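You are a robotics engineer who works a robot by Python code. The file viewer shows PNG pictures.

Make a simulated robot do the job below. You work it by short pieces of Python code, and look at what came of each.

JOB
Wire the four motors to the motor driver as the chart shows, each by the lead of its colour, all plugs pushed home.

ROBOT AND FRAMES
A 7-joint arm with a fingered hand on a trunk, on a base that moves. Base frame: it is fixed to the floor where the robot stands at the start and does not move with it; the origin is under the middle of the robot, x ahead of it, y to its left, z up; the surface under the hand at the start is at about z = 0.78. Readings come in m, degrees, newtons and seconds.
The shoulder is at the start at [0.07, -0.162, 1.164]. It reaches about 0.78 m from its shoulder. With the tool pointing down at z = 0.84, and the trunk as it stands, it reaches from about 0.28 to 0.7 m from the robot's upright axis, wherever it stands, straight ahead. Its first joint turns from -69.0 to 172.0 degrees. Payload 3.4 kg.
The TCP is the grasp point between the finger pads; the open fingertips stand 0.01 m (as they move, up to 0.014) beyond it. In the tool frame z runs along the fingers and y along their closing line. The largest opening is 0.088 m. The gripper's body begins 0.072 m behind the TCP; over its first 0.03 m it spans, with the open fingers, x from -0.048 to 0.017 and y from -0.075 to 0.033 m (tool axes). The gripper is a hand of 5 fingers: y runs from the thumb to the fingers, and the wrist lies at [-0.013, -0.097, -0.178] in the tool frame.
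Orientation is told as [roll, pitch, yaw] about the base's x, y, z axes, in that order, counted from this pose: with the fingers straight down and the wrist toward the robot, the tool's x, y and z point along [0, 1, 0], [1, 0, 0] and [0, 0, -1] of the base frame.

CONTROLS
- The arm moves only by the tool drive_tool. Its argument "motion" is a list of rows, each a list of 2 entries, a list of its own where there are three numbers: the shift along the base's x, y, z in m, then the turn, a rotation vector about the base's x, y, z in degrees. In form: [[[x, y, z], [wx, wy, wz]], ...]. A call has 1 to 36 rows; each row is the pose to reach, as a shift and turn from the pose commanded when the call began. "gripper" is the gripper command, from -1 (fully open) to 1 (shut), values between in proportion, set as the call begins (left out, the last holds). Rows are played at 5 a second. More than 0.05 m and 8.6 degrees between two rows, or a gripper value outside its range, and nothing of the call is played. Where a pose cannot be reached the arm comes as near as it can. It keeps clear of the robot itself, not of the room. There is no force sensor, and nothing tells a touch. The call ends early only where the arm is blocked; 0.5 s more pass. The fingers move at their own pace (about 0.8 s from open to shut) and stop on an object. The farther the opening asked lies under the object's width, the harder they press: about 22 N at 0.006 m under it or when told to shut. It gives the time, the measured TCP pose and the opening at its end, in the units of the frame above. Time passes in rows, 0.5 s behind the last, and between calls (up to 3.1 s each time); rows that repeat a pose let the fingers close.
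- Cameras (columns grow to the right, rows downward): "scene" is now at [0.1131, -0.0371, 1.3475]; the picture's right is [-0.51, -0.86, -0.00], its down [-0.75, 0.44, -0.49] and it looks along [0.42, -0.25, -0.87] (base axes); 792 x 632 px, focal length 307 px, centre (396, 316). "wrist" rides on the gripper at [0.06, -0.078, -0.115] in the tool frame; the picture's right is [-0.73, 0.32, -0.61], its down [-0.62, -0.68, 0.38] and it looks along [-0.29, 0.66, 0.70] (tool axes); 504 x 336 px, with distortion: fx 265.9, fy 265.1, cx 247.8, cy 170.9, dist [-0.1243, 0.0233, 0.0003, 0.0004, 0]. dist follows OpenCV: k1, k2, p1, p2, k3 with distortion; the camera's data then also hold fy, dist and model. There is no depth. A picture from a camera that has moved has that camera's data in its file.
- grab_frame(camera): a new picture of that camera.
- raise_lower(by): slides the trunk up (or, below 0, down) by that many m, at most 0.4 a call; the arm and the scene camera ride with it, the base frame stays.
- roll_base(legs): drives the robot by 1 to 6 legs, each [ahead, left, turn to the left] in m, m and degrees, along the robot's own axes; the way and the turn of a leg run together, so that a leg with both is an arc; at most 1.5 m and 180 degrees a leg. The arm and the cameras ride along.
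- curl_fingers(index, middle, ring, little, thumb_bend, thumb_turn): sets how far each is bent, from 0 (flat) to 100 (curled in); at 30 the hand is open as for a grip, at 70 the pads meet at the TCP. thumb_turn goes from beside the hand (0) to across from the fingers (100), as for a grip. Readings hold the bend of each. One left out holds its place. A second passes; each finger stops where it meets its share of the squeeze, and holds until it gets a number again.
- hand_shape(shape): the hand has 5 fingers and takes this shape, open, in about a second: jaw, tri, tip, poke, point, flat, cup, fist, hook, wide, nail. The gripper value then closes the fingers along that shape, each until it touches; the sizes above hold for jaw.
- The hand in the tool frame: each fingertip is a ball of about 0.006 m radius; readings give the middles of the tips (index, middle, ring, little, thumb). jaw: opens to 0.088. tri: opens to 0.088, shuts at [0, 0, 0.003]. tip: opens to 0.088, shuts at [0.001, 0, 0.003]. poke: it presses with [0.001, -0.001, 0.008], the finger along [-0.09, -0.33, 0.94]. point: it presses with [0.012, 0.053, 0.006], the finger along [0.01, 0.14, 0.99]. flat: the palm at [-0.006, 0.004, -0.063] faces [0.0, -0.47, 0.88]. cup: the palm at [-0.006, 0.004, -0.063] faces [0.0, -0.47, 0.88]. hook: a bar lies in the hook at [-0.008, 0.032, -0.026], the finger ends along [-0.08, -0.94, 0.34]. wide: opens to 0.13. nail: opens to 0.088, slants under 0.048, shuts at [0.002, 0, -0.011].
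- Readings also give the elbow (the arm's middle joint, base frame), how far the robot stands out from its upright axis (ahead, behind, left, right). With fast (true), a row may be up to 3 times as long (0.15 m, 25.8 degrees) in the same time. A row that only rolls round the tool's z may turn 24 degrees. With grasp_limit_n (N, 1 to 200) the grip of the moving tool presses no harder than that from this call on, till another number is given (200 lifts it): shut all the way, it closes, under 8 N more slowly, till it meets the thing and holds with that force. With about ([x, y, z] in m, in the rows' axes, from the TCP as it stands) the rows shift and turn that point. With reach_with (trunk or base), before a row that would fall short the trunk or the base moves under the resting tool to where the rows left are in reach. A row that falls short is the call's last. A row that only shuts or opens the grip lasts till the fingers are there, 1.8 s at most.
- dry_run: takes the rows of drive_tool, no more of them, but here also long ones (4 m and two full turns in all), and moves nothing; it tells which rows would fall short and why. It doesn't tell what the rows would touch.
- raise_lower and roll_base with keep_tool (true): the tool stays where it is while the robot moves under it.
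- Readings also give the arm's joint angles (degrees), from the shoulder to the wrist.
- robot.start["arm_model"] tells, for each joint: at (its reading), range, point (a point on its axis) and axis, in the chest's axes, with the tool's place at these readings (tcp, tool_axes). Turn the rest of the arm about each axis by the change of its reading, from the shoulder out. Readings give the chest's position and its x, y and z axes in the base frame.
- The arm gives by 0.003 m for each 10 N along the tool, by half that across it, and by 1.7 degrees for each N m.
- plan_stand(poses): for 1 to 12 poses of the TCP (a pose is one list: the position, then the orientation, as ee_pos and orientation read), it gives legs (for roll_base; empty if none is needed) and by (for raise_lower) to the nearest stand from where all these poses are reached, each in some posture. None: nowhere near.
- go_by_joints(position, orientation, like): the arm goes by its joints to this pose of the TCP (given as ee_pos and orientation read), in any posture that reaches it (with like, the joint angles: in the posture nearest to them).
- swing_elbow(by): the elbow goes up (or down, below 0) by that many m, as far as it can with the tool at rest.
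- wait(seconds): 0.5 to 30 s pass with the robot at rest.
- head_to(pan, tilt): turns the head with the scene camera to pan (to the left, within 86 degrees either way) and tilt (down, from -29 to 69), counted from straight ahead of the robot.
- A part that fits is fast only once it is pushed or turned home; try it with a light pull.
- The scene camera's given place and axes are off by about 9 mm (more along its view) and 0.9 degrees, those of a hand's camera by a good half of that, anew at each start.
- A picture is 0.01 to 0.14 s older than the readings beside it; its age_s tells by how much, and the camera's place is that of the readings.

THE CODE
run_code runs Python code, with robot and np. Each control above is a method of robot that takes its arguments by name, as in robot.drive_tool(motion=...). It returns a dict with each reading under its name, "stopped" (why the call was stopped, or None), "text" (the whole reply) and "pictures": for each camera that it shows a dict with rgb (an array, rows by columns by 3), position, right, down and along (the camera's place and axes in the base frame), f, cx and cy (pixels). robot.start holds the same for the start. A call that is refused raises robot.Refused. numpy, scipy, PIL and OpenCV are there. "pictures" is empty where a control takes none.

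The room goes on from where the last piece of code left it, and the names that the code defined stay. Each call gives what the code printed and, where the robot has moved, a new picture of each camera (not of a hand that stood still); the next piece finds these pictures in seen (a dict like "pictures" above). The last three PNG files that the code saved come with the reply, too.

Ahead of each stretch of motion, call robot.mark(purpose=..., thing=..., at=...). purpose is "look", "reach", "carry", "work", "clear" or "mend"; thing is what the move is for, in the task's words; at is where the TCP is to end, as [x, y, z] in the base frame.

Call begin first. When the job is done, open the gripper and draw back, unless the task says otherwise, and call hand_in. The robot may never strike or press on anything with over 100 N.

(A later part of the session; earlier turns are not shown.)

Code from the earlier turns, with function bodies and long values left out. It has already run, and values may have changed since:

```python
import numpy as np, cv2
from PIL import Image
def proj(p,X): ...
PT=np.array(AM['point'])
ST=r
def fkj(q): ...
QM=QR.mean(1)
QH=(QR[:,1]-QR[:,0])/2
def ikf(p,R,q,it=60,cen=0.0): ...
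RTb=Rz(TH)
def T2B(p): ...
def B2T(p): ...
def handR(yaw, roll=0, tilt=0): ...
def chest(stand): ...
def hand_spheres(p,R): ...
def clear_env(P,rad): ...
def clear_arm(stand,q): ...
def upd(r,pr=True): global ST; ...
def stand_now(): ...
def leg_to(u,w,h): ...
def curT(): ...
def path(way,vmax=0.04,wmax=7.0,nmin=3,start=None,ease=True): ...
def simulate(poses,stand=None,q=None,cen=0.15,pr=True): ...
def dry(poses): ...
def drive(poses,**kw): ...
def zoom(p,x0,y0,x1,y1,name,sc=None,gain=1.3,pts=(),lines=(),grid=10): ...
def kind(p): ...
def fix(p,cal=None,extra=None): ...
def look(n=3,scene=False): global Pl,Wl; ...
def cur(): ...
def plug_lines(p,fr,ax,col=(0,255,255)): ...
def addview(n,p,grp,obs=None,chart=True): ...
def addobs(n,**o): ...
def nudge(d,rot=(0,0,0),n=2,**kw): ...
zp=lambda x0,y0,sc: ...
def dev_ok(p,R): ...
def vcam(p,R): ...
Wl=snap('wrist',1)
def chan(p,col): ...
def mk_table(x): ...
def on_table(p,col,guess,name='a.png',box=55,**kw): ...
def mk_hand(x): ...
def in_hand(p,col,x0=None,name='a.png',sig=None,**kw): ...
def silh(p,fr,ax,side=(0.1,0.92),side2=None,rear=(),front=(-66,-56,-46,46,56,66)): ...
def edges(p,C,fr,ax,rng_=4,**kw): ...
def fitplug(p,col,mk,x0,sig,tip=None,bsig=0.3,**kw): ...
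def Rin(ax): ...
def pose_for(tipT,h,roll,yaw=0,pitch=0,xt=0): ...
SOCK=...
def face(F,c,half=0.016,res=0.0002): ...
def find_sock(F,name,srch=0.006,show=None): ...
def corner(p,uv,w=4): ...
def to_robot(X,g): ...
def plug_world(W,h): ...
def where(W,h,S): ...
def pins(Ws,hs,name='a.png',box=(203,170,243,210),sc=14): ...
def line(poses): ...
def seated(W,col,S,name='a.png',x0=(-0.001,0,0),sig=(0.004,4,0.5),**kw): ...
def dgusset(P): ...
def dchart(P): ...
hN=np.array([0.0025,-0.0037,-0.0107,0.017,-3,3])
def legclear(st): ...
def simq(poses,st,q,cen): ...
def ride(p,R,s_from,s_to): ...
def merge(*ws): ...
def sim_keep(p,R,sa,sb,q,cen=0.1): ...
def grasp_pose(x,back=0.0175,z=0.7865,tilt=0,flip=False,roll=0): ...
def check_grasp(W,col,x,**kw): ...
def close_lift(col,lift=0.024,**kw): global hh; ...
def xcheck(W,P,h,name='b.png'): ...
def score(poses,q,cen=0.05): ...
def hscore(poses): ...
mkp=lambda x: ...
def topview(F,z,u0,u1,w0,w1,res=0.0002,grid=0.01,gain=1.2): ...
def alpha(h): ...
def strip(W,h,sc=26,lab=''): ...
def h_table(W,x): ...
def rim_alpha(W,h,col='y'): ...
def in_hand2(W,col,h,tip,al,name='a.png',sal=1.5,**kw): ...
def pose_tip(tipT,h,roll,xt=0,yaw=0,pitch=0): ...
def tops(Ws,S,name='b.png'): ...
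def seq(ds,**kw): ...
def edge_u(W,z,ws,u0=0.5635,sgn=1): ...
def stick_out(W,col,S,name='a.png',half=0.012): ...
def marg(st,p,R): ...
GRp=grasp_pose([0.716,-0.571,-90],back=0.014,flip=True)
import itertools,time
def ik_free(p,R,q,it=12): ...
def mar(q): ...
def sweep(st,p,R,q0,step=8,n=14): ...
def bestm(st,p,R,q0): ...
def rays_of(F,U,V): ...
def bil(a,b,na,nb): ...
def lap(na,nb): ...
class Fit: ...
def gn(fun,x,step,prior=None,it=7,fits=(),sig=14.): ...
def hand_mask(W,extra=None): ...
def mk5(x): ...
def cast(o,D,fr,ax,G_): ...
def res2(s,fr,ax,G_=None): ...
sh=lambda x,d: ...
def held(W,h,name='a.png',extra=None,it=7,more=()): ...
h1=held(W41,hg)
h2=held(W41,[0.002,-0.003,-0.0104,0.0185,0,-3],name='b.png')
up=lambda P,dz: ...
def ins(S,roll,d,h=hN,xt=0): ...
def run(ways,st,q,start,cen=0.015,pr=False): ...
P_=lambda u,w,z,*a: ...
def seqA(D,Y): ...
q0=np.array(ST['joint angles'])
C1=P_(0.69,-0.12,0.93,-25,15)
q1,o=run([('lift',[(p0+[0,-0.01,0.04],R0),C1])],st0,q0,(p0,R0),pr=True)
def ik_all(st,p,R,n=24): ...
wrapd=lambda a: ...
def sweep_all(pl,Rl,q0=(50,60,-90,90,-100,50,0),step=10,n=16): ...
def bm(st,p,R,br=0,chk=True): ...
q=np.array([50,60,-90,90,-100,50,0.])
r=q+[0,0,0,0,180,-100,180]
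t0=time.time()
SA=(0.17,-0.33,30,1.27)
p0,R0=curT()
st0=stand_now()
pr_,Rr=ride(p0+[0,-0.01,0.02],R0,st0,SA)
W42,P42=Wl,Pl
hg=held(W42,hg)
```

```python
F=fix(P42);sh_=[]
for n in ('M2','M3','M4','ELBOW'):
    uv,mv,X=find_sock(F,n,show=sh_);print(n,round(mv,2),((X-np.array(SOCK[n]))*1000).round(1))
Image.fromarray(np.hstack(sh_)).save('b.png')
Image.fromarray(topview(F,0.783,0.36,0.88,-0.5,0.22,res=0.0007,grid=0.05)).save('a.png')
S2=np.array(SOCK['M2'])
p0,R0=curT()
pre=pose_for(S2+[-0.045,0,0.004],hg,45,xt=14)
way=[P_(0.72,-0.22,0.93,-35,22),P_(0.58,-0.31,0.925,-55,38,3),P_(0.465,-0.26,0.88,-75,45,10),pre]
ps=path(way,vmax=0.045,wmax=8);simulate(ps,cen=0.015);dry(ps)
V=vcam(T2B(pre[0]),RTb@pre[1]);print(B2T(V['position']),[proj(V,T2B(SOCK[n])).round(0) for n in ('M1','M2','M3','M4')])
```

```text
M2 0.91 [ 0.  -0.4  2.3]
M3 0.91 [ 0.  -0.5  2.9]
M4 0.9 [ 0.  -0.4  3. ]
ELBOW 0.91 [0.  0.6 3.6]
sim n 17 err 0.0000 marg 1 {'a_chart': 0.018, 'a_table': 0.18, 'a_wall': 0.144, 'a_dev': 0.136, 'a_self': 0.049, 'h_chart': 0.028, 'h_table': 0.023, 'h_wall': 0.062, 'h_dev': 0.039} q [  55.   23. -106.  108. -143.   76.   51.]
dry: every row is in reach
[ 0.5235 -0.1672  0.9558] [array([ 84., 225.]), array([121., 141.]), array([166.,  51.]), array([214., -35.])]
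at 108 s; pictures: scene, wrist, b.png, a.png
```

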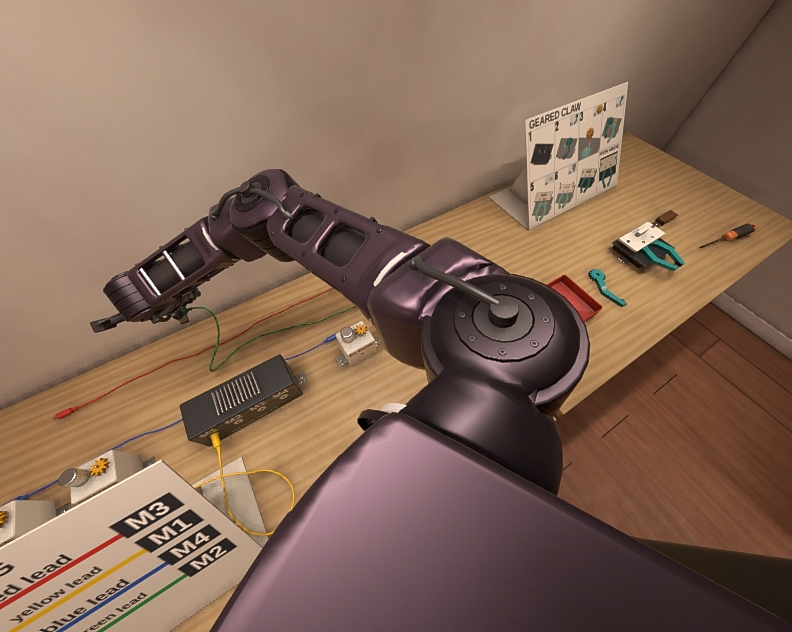

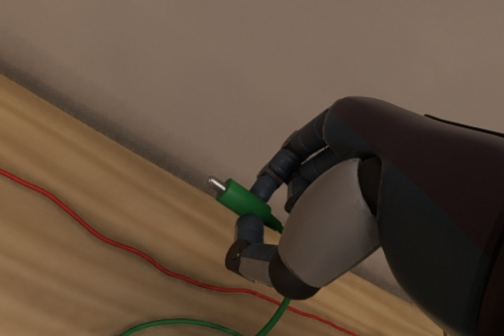

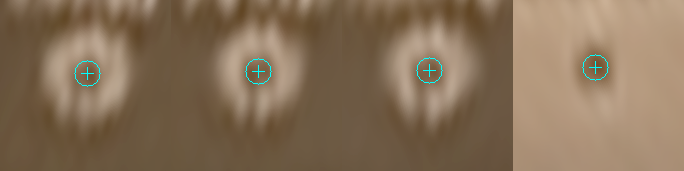

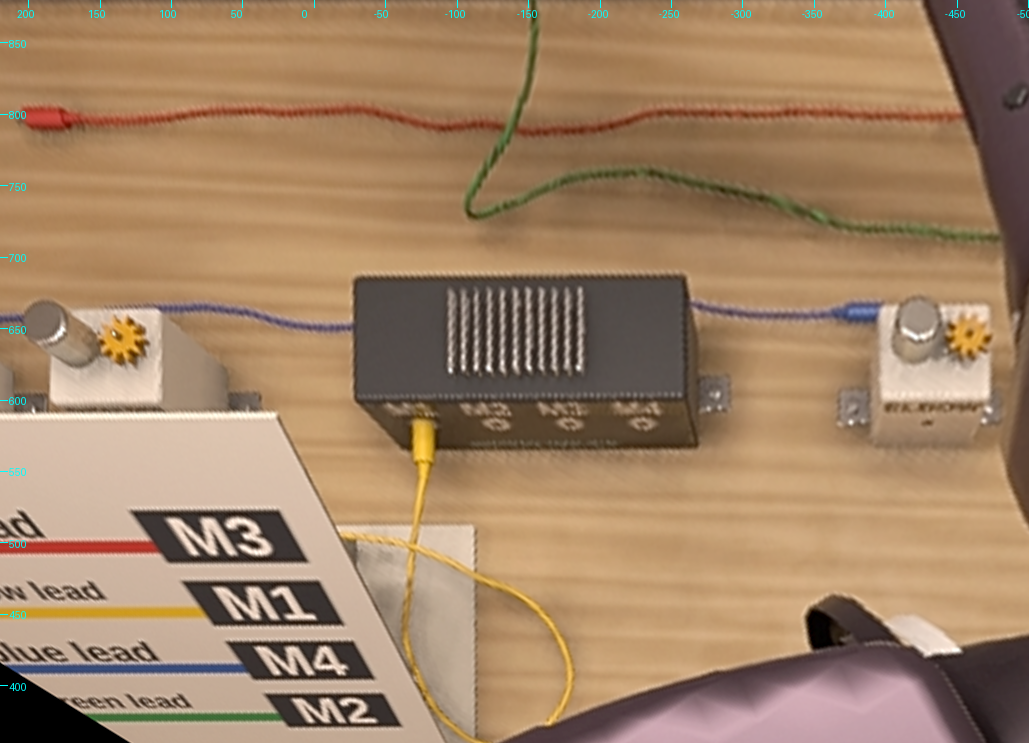

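```python
def trace(ps,st=None,q=None,cen=0.015,every=1):
    st=st or stand_now();q=np.array(ST['joint angles'] if q is None else q,float);c,Rc=chest(st)
    for i,(p,R) in enumerate(ps):
        q,e=ikf(Rc.T@(p-c),Rc.T@R,q,24,cen);cl=clear_arm(st,q);h=clear_env(*hand_spheres(p,R))
        if i%every==0 or i==len(ps)-1:print(i,p.round(3),q.round(0).astype(int).tolist(),'m%.0f e%.3f'%(mar(q),e),'arm ch%.0f dev%.0f self%.0f | hand ch%.0f dev%.0f tab%.0f wall%.0f'%tuple(1000*v for v in(cl['chart'],cl['dev'],cl['self'],h['chart'],h['dev'],h['table'],h['wall'])))
    return q
pre=pose_for(S2+[-0.04,0,0.003],hg,55,xt=10)
way=[P_(0.73,-0.22,0.915,-30,22),P_(0.59,-0.315,0.905,-55,45,3),P_(0.475,-0.26,0.865,-78,55,8),pre]
ps=path(way,vmax=0.045,wmax=8);q=trace(ps)
trace(path([pose_for(S2+[0.01,0,0],hg,55,xt=6)],start=pre),q=q);
V=vcam(T2B(pre[0]),RTb@pre[1]);print(B2T(V['position']),[proj(V,T2B(SOCK[n])).round(0) for n in ('M1','M2','M3','M4')])
```

```text
0 [ 0.794 -0.149  0.914] [80, 24, -109, 67, -128, 64, -77] m17 e0.000 arm ch191 dev185 self60 | hand ch201 dev130 tab137 wall63
1 [ 0.78  -0.168  0.915] [80, 27, -108, 71, -123, 67, -75] m14 e0.000 arm ch198 dev194 self65 | hand ch208 dev121 tab135 wall75
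2 [ 0.763 -0.188  0.915] [80, 31, -107, 75, -118, 70, -72] m11 e0.000 arm ch205 dev200 self70 | hand ch214 dev111 tab132 wall89
3 [ 0.743 -0.208  0.915] [81, 35, -107, 79, -113, 72, -69] m9 e0.000 arm ch211 dev204 self76 | hand ch221 dev99 tab130 wall104
4 [ 0.721 -0.229  0.915] [81, 40, -106, 85, -109, 72, -65] m9 e0.000 arm ch216 dev205 self83 | hand ch226 dev88 tab128 wall123
5 [ 0.693 -0.255  0.914] [80, 47, -106, 95, -108, 70, -58] m11 e0.000 arm ch222 dev201 self92 | hand ch232 dev75 tab125 wall150
6 [ 0.662 -0.282  0.912] [78, 55, -106, 104, -108, 67, -51] m14 e0.000 arm ch230 dev195 self102 | hand ch239 dev56 tab120 wall182
7 [ 0.628 -0.304  0.909] [76, 62, -106, 112, -109, 63, -44] m18 e0.000 arm ch240 dev175 self110 | hand ch243 dev49 tab115 wall204
8 [ 0.596 -0.315  0.906] [72, 67, -105, 118, -110, 59, -38] m22 e0.000 arm ch246 dev162 self116 | hand ch238 dev34 tab110 wall226
9 [ 0.561 -0.311  0.9  ] [67, 69, -105, 126, -119, 56, -23] m18 e0.000 arm ch236 dev153 self118 | hand ch220 dev35 tab103 wall259
10 [ 0.521 -0.299  0.89 ] [60, 67, -105, 132, -133, 56, -3] m12 e0.000 arm ch218 dev149 self116 | hand ch195 dev48 tab92 wall300
11 [ 0.488 -0.28   0.877] [51, 62, -103, 135, -147, 59, 15] m9 e0.000 arm ch202 dev153 self91 | hand ch170 dev67 tab78 wall335
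12 [ 0.475 -0.259  0.864] [45, 57, -100, 134, -155, 61, 26] m9 e0.000 arm ch187 dev152 self68 | hand ch150 dev75 tab64 wall352
13 [ 0.476 -0.229  0.851] [43, 50, -98, 130, -156, 65, 32] m8 e0.000 arm ch155 dev143 self69 | hand ch129 dev74 tab51 wall354
14 [ 0.481 -0.187  0.837] [42, 41, -95, 123, -154, 68, 37] m10 e0.000 arm ch110 dev130 self79 | hand ch107 dev71 tab36 wall352
15 [ 0.49  -0.151  0.825] [43, 34, -94, 115, -152, 68, 39] m12 e0.000 arm ch71 dev121 self66 | hand ch75 dev58 tab25 wall346
16 [ 0.496 -0.133  0.82 ] [44, 31, -94, 110, -151, 68, 40] m13 e0.000 arm ch53 dev120 self61 | hand ch60 dev39 tab19 wall341
0 [ 0.504 -0.133  0.819] [45, 31, -94, 109, -149, 66, 39] m15 e0.000 arm ch55 dev113 self62 | hand ch64 dev34 tab19 wall331
1 [ 0.522 -0.133  0.818] [47, 33, -94, 107, -145, 62, 35] m19 e0.000 arm ch61 dev101 self65 | hand ch71 dev29 tab18 wall311
2 [ 0.539 -0.133  0.817] [49, 34, -95, 104, -141, 59, 30] m22 e0.000 arm ch70 dev91 self67 | hand ch79 dev15 tab17 wall290
3 [ 0.545 -0.133  0.817] [50, 34, -95, 103, -139, 57, 29] m24 e0.000 arm ch73 dev88 self68 | hand ch83 dev8 tab16 wall283
[ 0.536  -0.1874  0.9466] [array([ 95., 217.]), array([131., 139.]), array([180.,  45.]), array([239., -57.])]
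at 108 s; pictures: none, as the robot has not moved
```

```python
way=[P_(0.73,-0.22,0.915,-30,22),P_(0.59,-0.315,0.91,-55,45,3),P_(0.485,-0.26,0.87,-78,55,8),pre]
ps=path(way,vmax=0.042,wmax=8);dry(ps)
drive(ps)
look(4,True);W43,P43=Wl,Pl
hg=held(W43,hg);where(W43,hg,S2)
sh_=[]
for n in ('M2','M3'):
    uv,mv,X=find_sock(fix(W43),n,show=sh_);print(n,round(mv,2),((X-np.array(SOCK[n]))*1000).round(1))
Image.fromarray(np.hstack(sh_)).save('b.png')
```

```text
dry: every row is in reach
t 111.6 stop None T [ 0.4972 -0.1312  0.8221] ori [5.0, 54.8, -89.4] w 0.0061 q [48.1, 30.2, -98.4, 110.7, -150.1, 66.5, 43.7] elbT [ 0.561 -0.445  1.076] base [0.2121, -0.3075, 38.1] chest 1.268
tcpT [ 0.4962 -0.1314  0.8206] hand [-100.72   54.97    2.87]
held [  2.1  -2.3 -10.6  19.8] [-2.7  2.3] sd [0.2 0.2 0.3 0.2] [0.3 0.4] mid [  2.1  -2.3 -11.2] rms 2.43 tip [ 30.4  -3.6 -11.8] alpha 19.2
tip-S mm [-39.7  -4.    7.3] yaw -11.1 pitch 6.4
M2 0.92 [-0.   0.9 -0.8]
M3 0.72 [-0.   1.3  0.5]
at 114 s; pictures: scene, wrist, a.png, b.png
```

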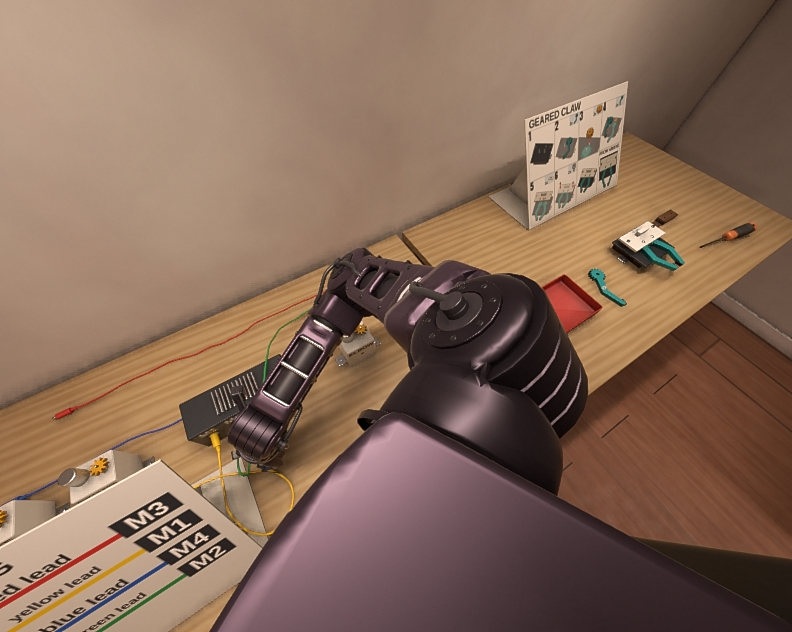

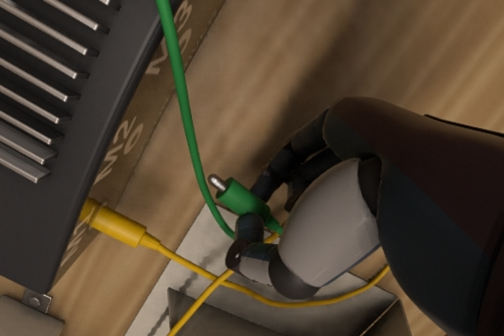

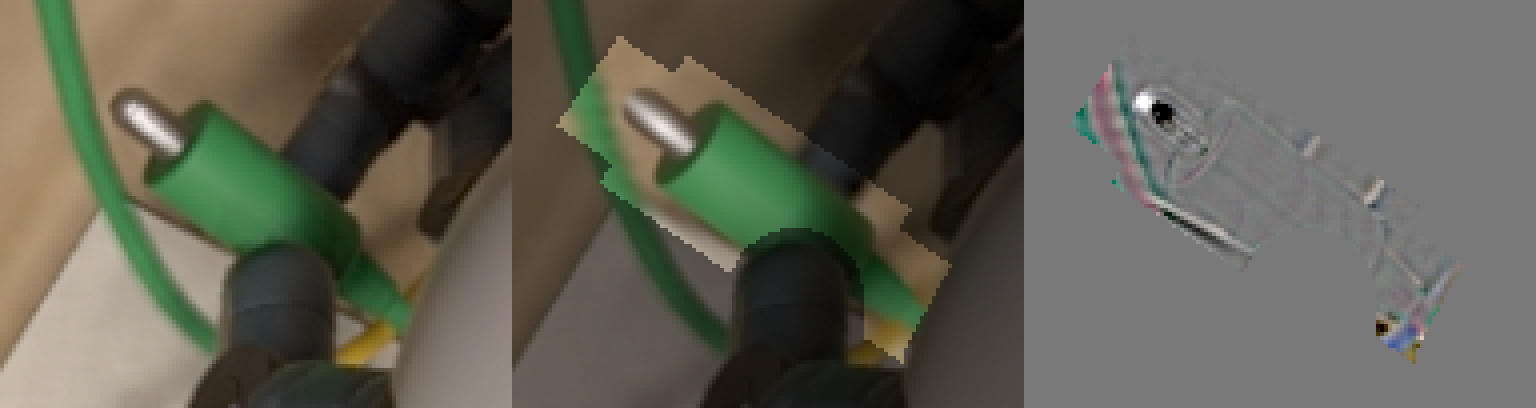

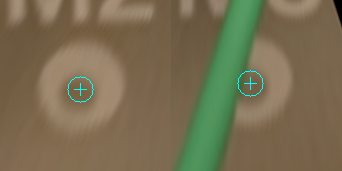

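```python
F=fix(W43);C=chan(W43,'g');out=[]
for v in range(10,235,20):
    u0=int(163+0.16*v+max(0,v-170)**2*0.007);row=W43['rgb'][v,u0-16:u0+14].astype(float);c=row[:,1]-row[:,0];c=c-np.linspace(c[:3].mean(),c[-3:].mean(),len(c));pk=c.max();w=np.clip(c,0,None).sum()/pk;uc=(np.clip(c,0,None)**2*np.arange(u0-16,u0+14)).sum()/(np.clip(c,0,None)**2).sum()
    out.append((uc,v,w))
out=np.array(out);sl=np.gradient(out[:,0],out[:,1]);wd=out[:,2]/np.sqrt(1+sl**2)
for (u,v,_),w in zip(out,wd):
    d=rays_of(F,np.array([u]),np.array([v]))[0];cs=d@F['along'];r=0.0035*266/w/cs**1.3;print(round(u),v,round(w,1),B2T(F['position']+r*d).round(3))
zoom(P43,190,310,330,500,'a.png',gain=1.6)
zoom(W43,70,90,330,336,'b.png',gain=1.6)
```

```text
164 10.0 12.9 [ 0.566 -0.194  0.857]
169 30.0 12.4 [ 0.562 -0.189  0.857]
173 50.0 10.9 [ 0.56  -0.184  0.849]
177 70.0 10.9 [ 0.555 -0.179  0.851]
181 90.0 10.2 [ 0.551 -0.174  0.848]
184 110.0 9.0 [ 0.548 -0.166  0.839]
188 130.0 8.5 [ 0.543 -0.159  0.836]
192 150.0 7.7 [ 0.537 -0.15   0.827]
197 170.0 6.6 [ 0.53  -0.137  0.812]
203 190.0 6.3 [ 0.521 -0.127  0.808]
212 210.0 7.3 [ 0.515 -0.129  0.831]
224 230.0 6.8 [ 0.502 -0.12   0.826]
at 114 s; pictures: a.png, b.png
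```

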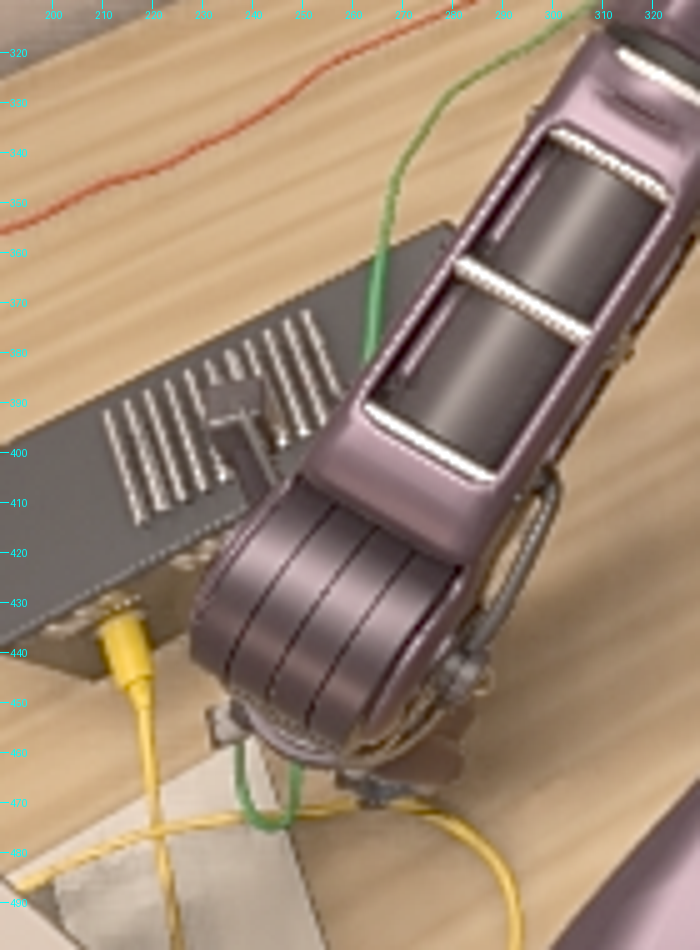

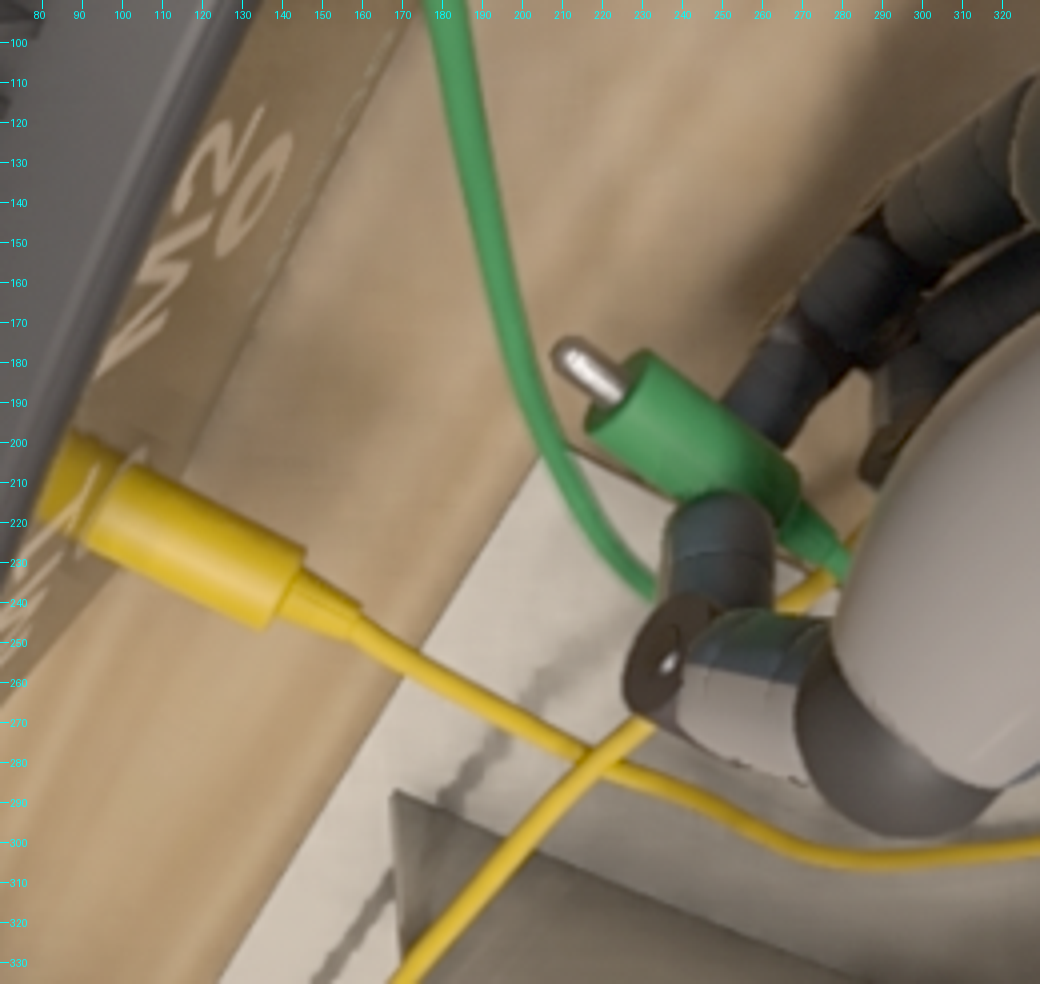

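```python
S2m=S2+[0,0.0004,0]
way=[pose_tip(S2m+[-0.034,-0.001,0.019],hg,52,xt=8),pose_tip(S2m+[-0.014,0,0.016],hg,50,xt=4),pose_tip(S2m+[-0.008,0,0.0],hg,50,xt=2)]
ps=path(way,vmax=0.012,wmax=4);trace(ps,every=2);print(dev_ok(*pose_for(S2m+[0.009,0,0],hg,50,xt=2)),dev_ok(*pose_for(S2m+[0.009,0,0],hg,50,xt=6)))
drive(ps)
look(4,True);W44,P44=Wl,Pl
hg=held(W44,hg);where(W44,hg,S2m);zoom(W44,150,110,310,270,'b.png',gain=1.7)
```

```text
0 [ 0.497 -0.131  0.826] [50, 30, -99, 111, -148, 66, 43] m15 e0.000 arm ch50 dev123 self61 | hand ch57 dev40 tab26 wall338
2 [ 0.506 -0.131  0.832] [54, 31, -100, 109, -138, 64, 35] m17 e0.000 arm ch46 dev121 self63 | hand ch55 dev39 tab33 wall319
4 [ 0.523 -0.132  0.827] [57, 31, -101, 105, -131, 60, 28] m21 e0.000 arm ch53 dev107 self65 | hand ch63 dev24 tab29 wall296
6 [ 0.525 -0.133  0.815] [56, 31, -102, 102, -130, 57, 25] m24 e0.000 arm ch60 dev94 self65 | hand ch70 dev19 tab17 wall290
{'chart': 0.079, 'table': 0.017, 'wall': 0.273, 'dev': 0.002} {'chart': 0.072, 'table': 0.017, 'wall': 0.281, 'dev': 0.006}
t 118.8 stop None T [ 0.525  -0.1341  0.8158] ori [-3.1, 49.7, -86.7] w 0.0061 q [55.1, 31.3, -100.1, 102.5, -130.6, 58.8, 24.0] elbT [ 0.578 -0.438  1.104] base [0.2121, -0.3075, 38.1] chest 1.2685
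tcpT [ 0.5246 -0.1344  0.8158] hand [-91.73  49.87  -1.96]
held [ 3.2 -1.6 -9.8 18.8] [-1.5  2.9] sd [0.2 0.2 0.3 0.2] [0.3 0.3] mid [  3.2  -2.4 -11. ] rms 2.24 tip [ 30.5  -2.3 -11.2] alpha 18.8
tip-S mm [-8.7 -2.4 -0.7] yaw -3.0 pitch 1.1
at 121 s; pictures: scene, wrist, a.png, b.png
```

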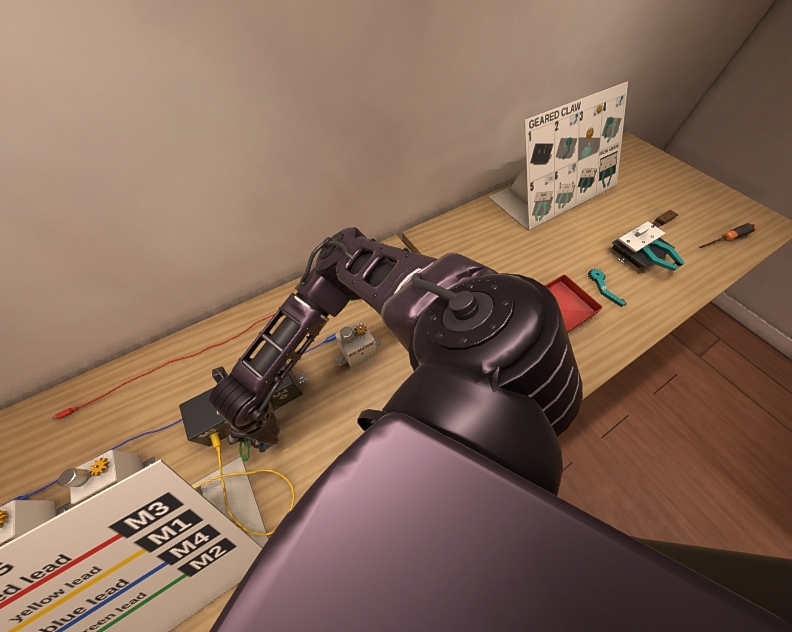

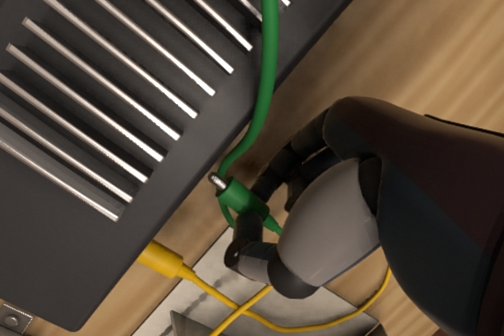

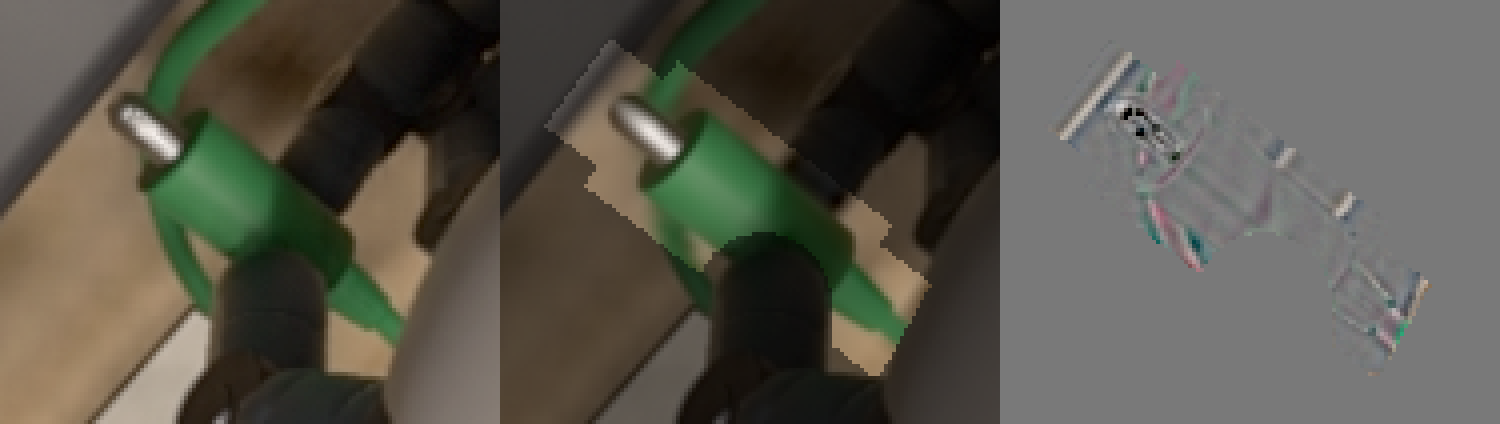

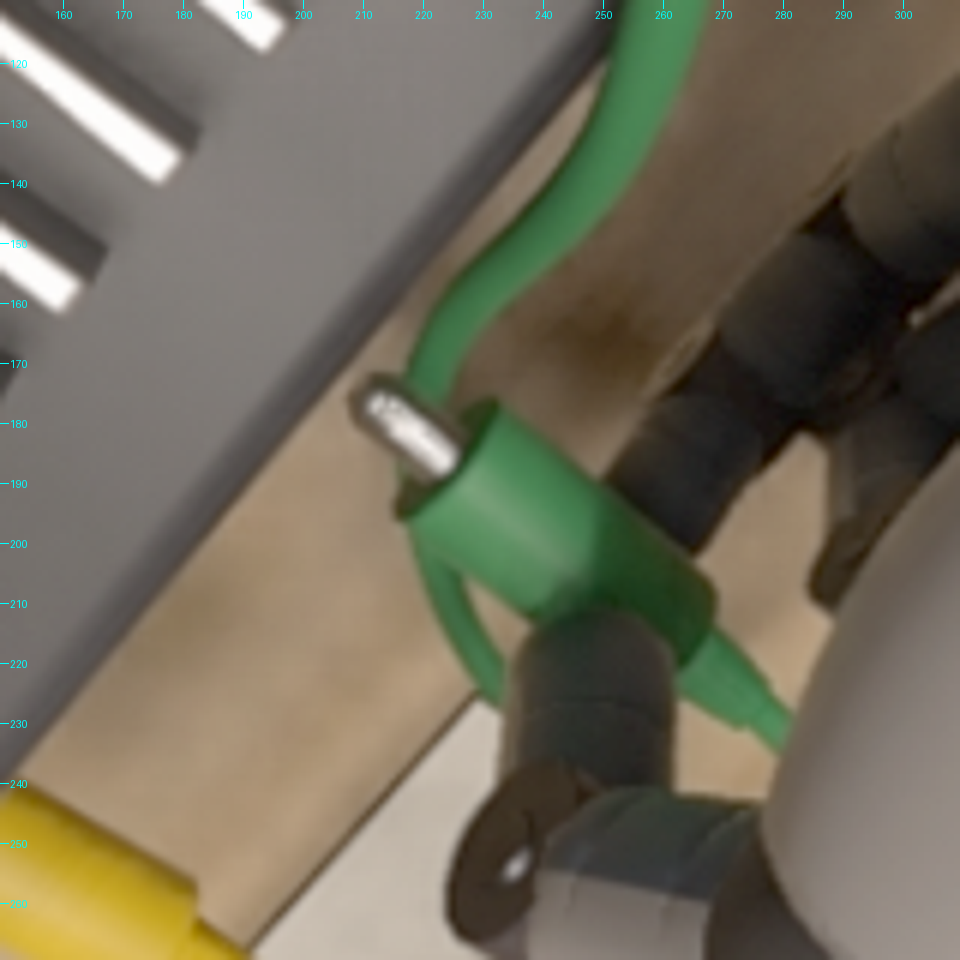

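```python
def seat_fit(W,S,mask=None,name=None,sig=(0.003,0.003,0.0005,0.5,0.5),x0=None):
    F=fix(W);S=np.array(S,float);hm=hand_mask(W) if kind(W)=='wrist' else None
    f_=Fit(F,W['rgb'],*mk5([*S,0,0]),mask=(lambda U,V:hm(U,V)&mask(U,V)) if mask else hm,cell=4)
    x0=np.r_[S,0,0] if x0 is None else np.array(x0,float)
    x,sd,rms=gn(lambda x:f_.res(*mk5(x)),x0,[3e-4,3e-4,3e-4,1,1],prior=lambda x:(x-np.r_[S,0,0])/np.array(sig),it=8,fits=[f_])
    print('front-S mm',((x[:3]-S)*1000).round(1),'yaw %.1f pitch %.1f'%tuple(x[3:]),'sd',(sd[:3]*1000).round(1),'rms %.2f'%rms)
    if name:Image.fromarray(f_.pic(4)).save(name)
    return x
print(kind(W43))
def infront(W,u=0.5625,z=0.8245):
    F=fix(W)
    def m(U,V):
        d=rays_of(F,U.astype(float),V.astype(float));c=F['position'];X=B2T(c+d*((z-c[2])/d[:,2])[:,None]) if False else (c+d*((z-c[2])/d[:,2])[:,None])@RTb
        return (X[:,0]<u).reshape(U.shape)
    return m
seat_fit(W43,[0.564,-0.0922,0.8243],mask=infront(W43,0.559),name='a.png');seat_fit(W44,[0.564,-0.0922,0.8243],mask=infront(W44,0.559),name='b.png')
```

```text
wrist
front-S mm [ 0.2  0.3 -0.1] yaw -0.3 pitch -0.1 sd [0.1 0.3 0.3] rms 1.95
front-S mm [-0.4  0.7 -0.5] yaw -0.9 pitch 0.2 sd [0.2 0.3 0.4] rms 2.61
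at 121 s; pictures: a.png, b.png
```

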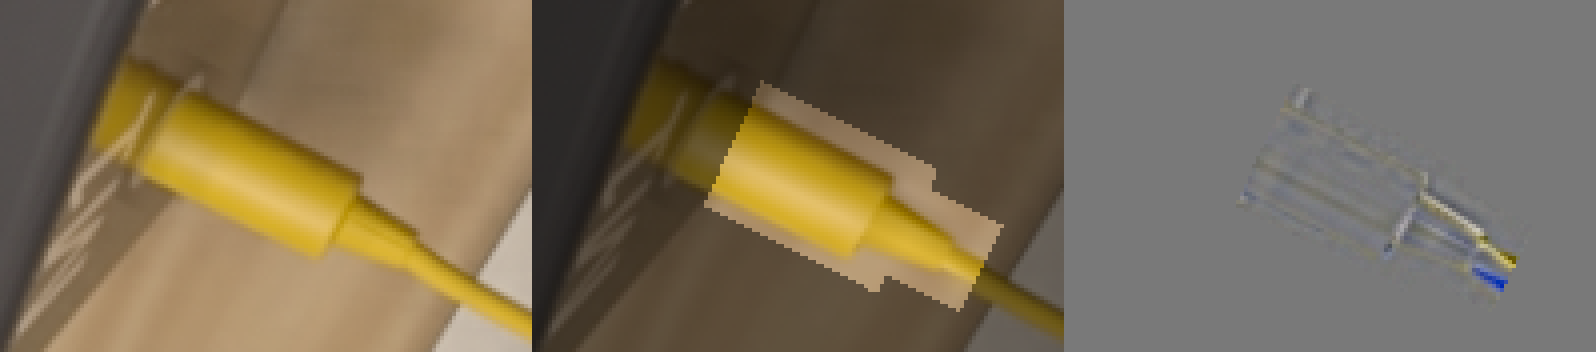

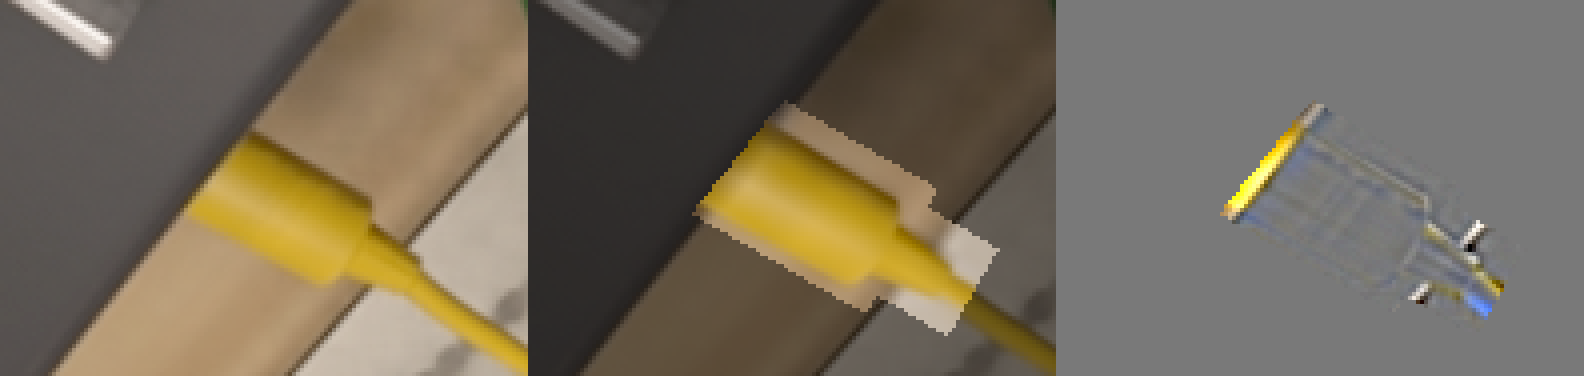

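```python
S2m=np.array([0.564,-0.1397,0.8243])
robot.mark(purpose='work',thing='green lead, plug into M2',at=T2B([0.545,-0.132,0.816]).tolist())
tg=pose_tip(S2m+[-0.002,0,0],hg,50,xt=1)
drive(path([tg],vmax=0.005,nmin=2,ease=False))
look(4);W45=Wl
hg=held(W45,hg,extra=infront(W45,0.5605));where(W45,hg,S2m);zoom(W45,150,110,310,270,'b.png',gain=1.7);seat_fit(W45,[0.564,-0.0922,0.8243],mask=infront(W45,0.555))
```

```text
t 121.7 stop None T [ 0.5324 -0.1319  0.8163] ori [-3.8, 50.0, -85.0] w 0.0061 q [56.1, 31.5, -100.2, 100.9, -127.9, 57.3, 19.6] elbT [ 0.58  -0.441  1.111] base [0.2121, -0.3075, 38.1] chest 1.2685
tcpT [ 0.5306 -0.133   0.8153] hand [-89.47  50.1   -2.43]
held [ 3.2 -1.6 -9.7 18.9] [-2.9  3.5] sd [0.2 0.3 0.4 0.4] [0.5 0.6] mid [  3.2  -2.4 -11. ] rms 2.17 tip [ 30.5  -2.9 -11.4] alpha 20.2
tip-S mm [-2.4  0.2 -0.8] yaw -0.3 pitch 2.1
front-S mm [-0.1 -0.6 -0.6] yaw -1.1 pitch 0.2 sd [0.2 0.3 0.4] rms 2.47
at 123 s; pictures: scene, wrist, a.png, b.png
```

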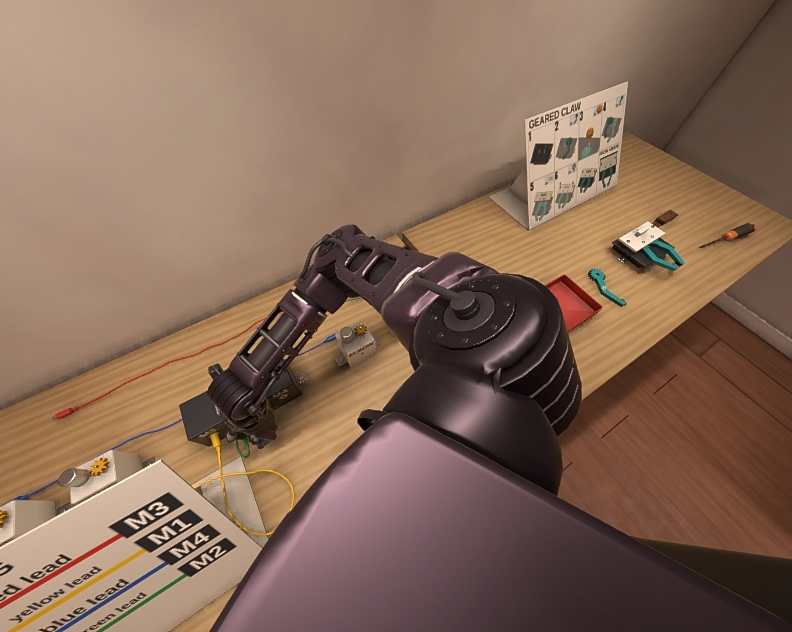

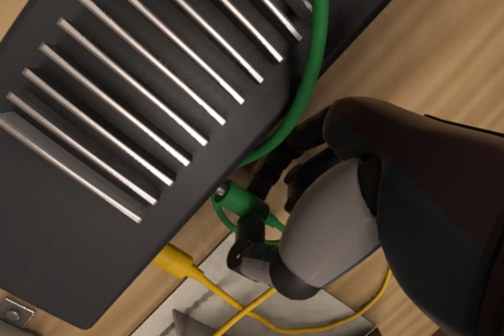

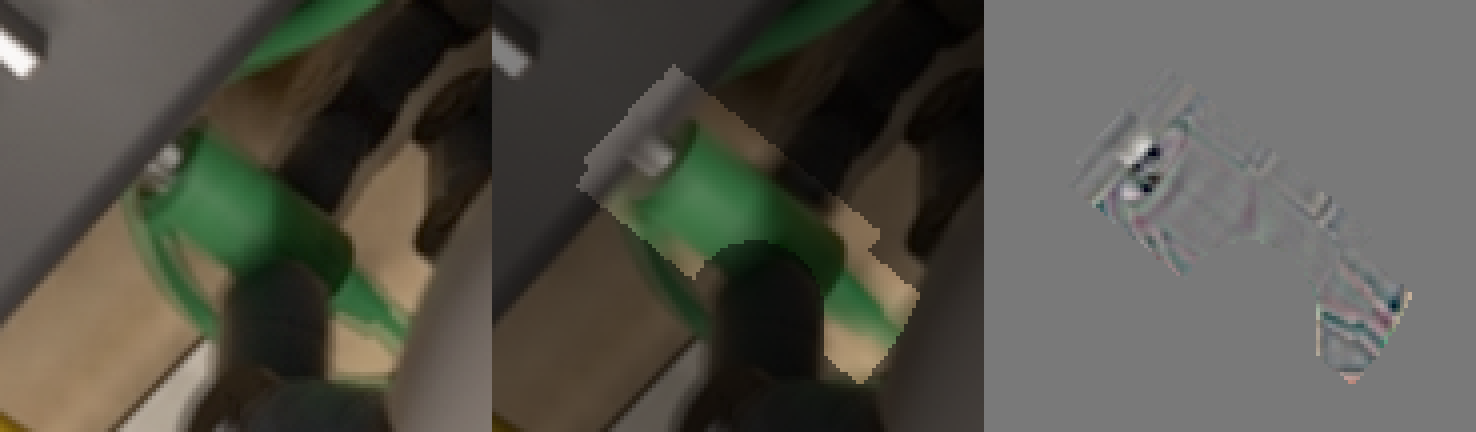

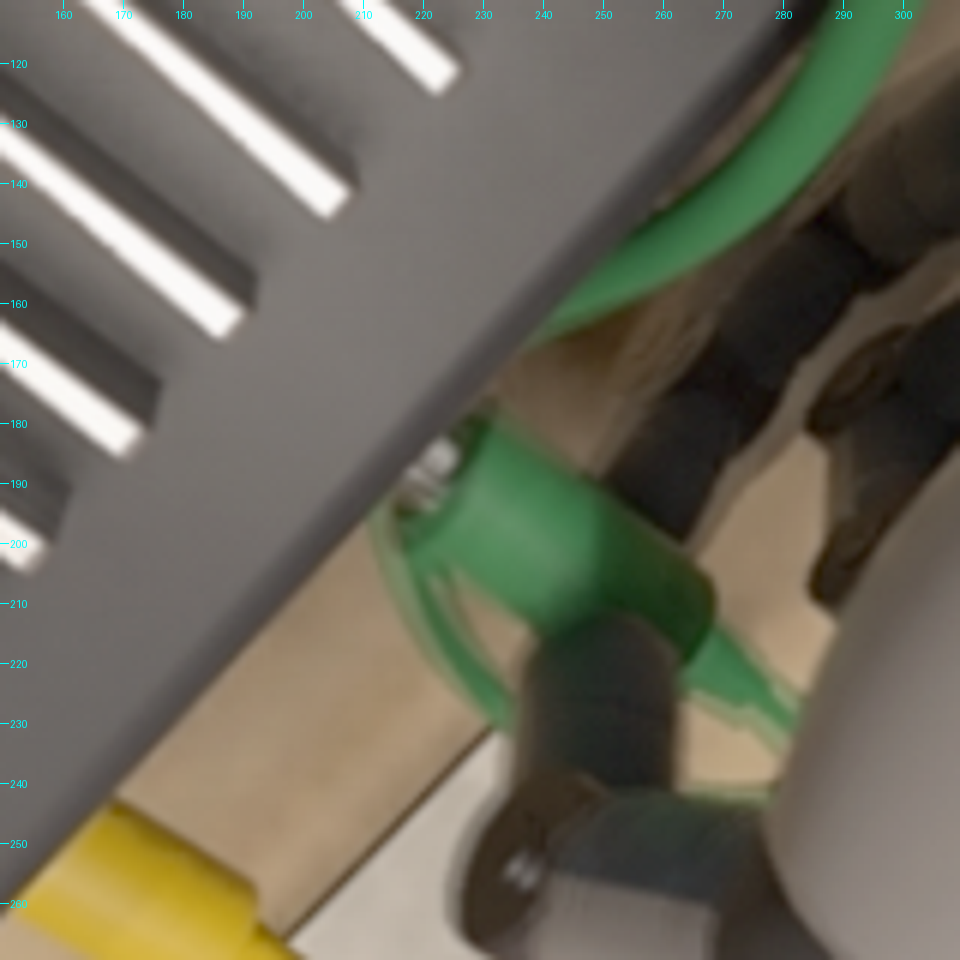

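```python
ims=[]
for i in range(3):
    r=robot.grab_frame(camera='wrist');p=r['pictures']['wrist'];print(r.get('time_s'),r.get('fingertips'),r.get('gripper_width'),r.get('ee_pos'),p.get('age_s'))
    ims.append(cv2.resize((255*(p['rgb'][130:290,180:330]/255)**(1/1.7)).astype(np.uint8),None,fx=4,fy=4,interpolation=cv2.INTER_CUBIC))
print(r['text'][:600])
Image.fromarray(np.hstack(ims)).save('a.png');print(ST['fingertips'],ST['bend'])
```

```text
None None None None 0.02
None None None None 0.021
None None None None 0.048
taken
[[0.0029, 0.0072, -0.0102], [-0.0073, -0.0015, -0.0489], [-0.0203, -0.0041, -0.0553], [-0.0311, -0.0054, -0.0591], [0.0035, -0.012, -0.0118]] [74.0, 100.0, 100.0, 100.0, 50.0, 100.0]
at 127 s; pictures: a.png
```

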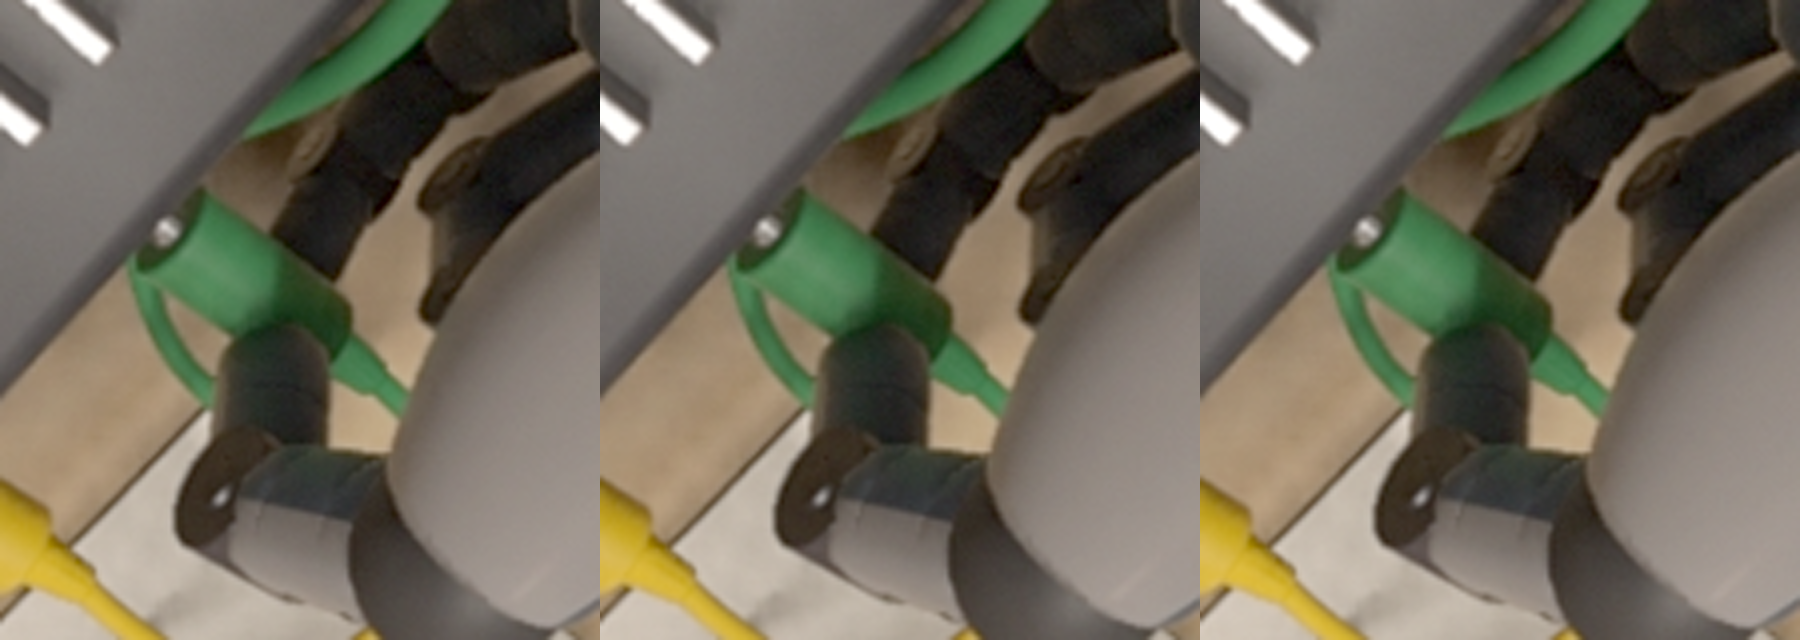

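```python
upd(robot.wait(seconds=0.5));print(ST['fingertips'],ST['bend'],ST['gripper_width'])
look(3,True);W46,P46=Wl,Pl
def notbox(W,u=0.5632,z=0.856):
    return infront(W,u,z)
h_=held(W46,hg+[-0.001,-0.001,0,0,-4,5],extra=notbox(W46,0.5625),it=10);where(W46,h_,S2m);seat_fit(W46,[0.564,-0.0922,0.8243],mask=infront(W46,0.555))
zoom(P46,205,380,305,480,'b.png',gain=1.8)
```

```text
t 130.9 stop None T [ 0.5322 -0.1321  0.8163] ori [-3.8, 50.0, -85.0] w 0.0056 q [56.1, 31.5, -100.2, 101.0, -128.0, 57.3, 19.7] elbT [ 0.58  -0.441  1.111] base [0.2121, -0.3075, 38.1] chest 1.2685
[[0.0049, 0.0073, -0.0096], [-0.0073, -0.0015, -0.0489], [-0.0203, -0.0041, -0.0553], [-0.0311, -0.0054, -0.0591], [0.0034, -0.0113, -0.012]] [75.0, 100.0, 100.0, 100.0, 50.0, 100.0] 0.0056
tcpT [ 0.5306 -0.133   0.8153] hand [-89.46  50.1   -2.43]
held [ 4.2 -1.9 -9.9 17.7] [-7.5 11. ] sd [0.2 0.4 0.5 0.4] [0.5 0.5] mid [  4.2  -2.  -10.8] rms 2.20 tip [ 29.7  -5.3 -14.9] alpha 29.5
tip-S mm [-3.  -1.   3.3] yaw -3.2 pitch 10.3
front-S mm [ 0.1 -0.7 -0.4] yaw -1.0 pitch 0.2 sd [0.2 0.3 0.4] rms 2.49
at 133 s; pictures: scene, wrist, a.png, b.png
```

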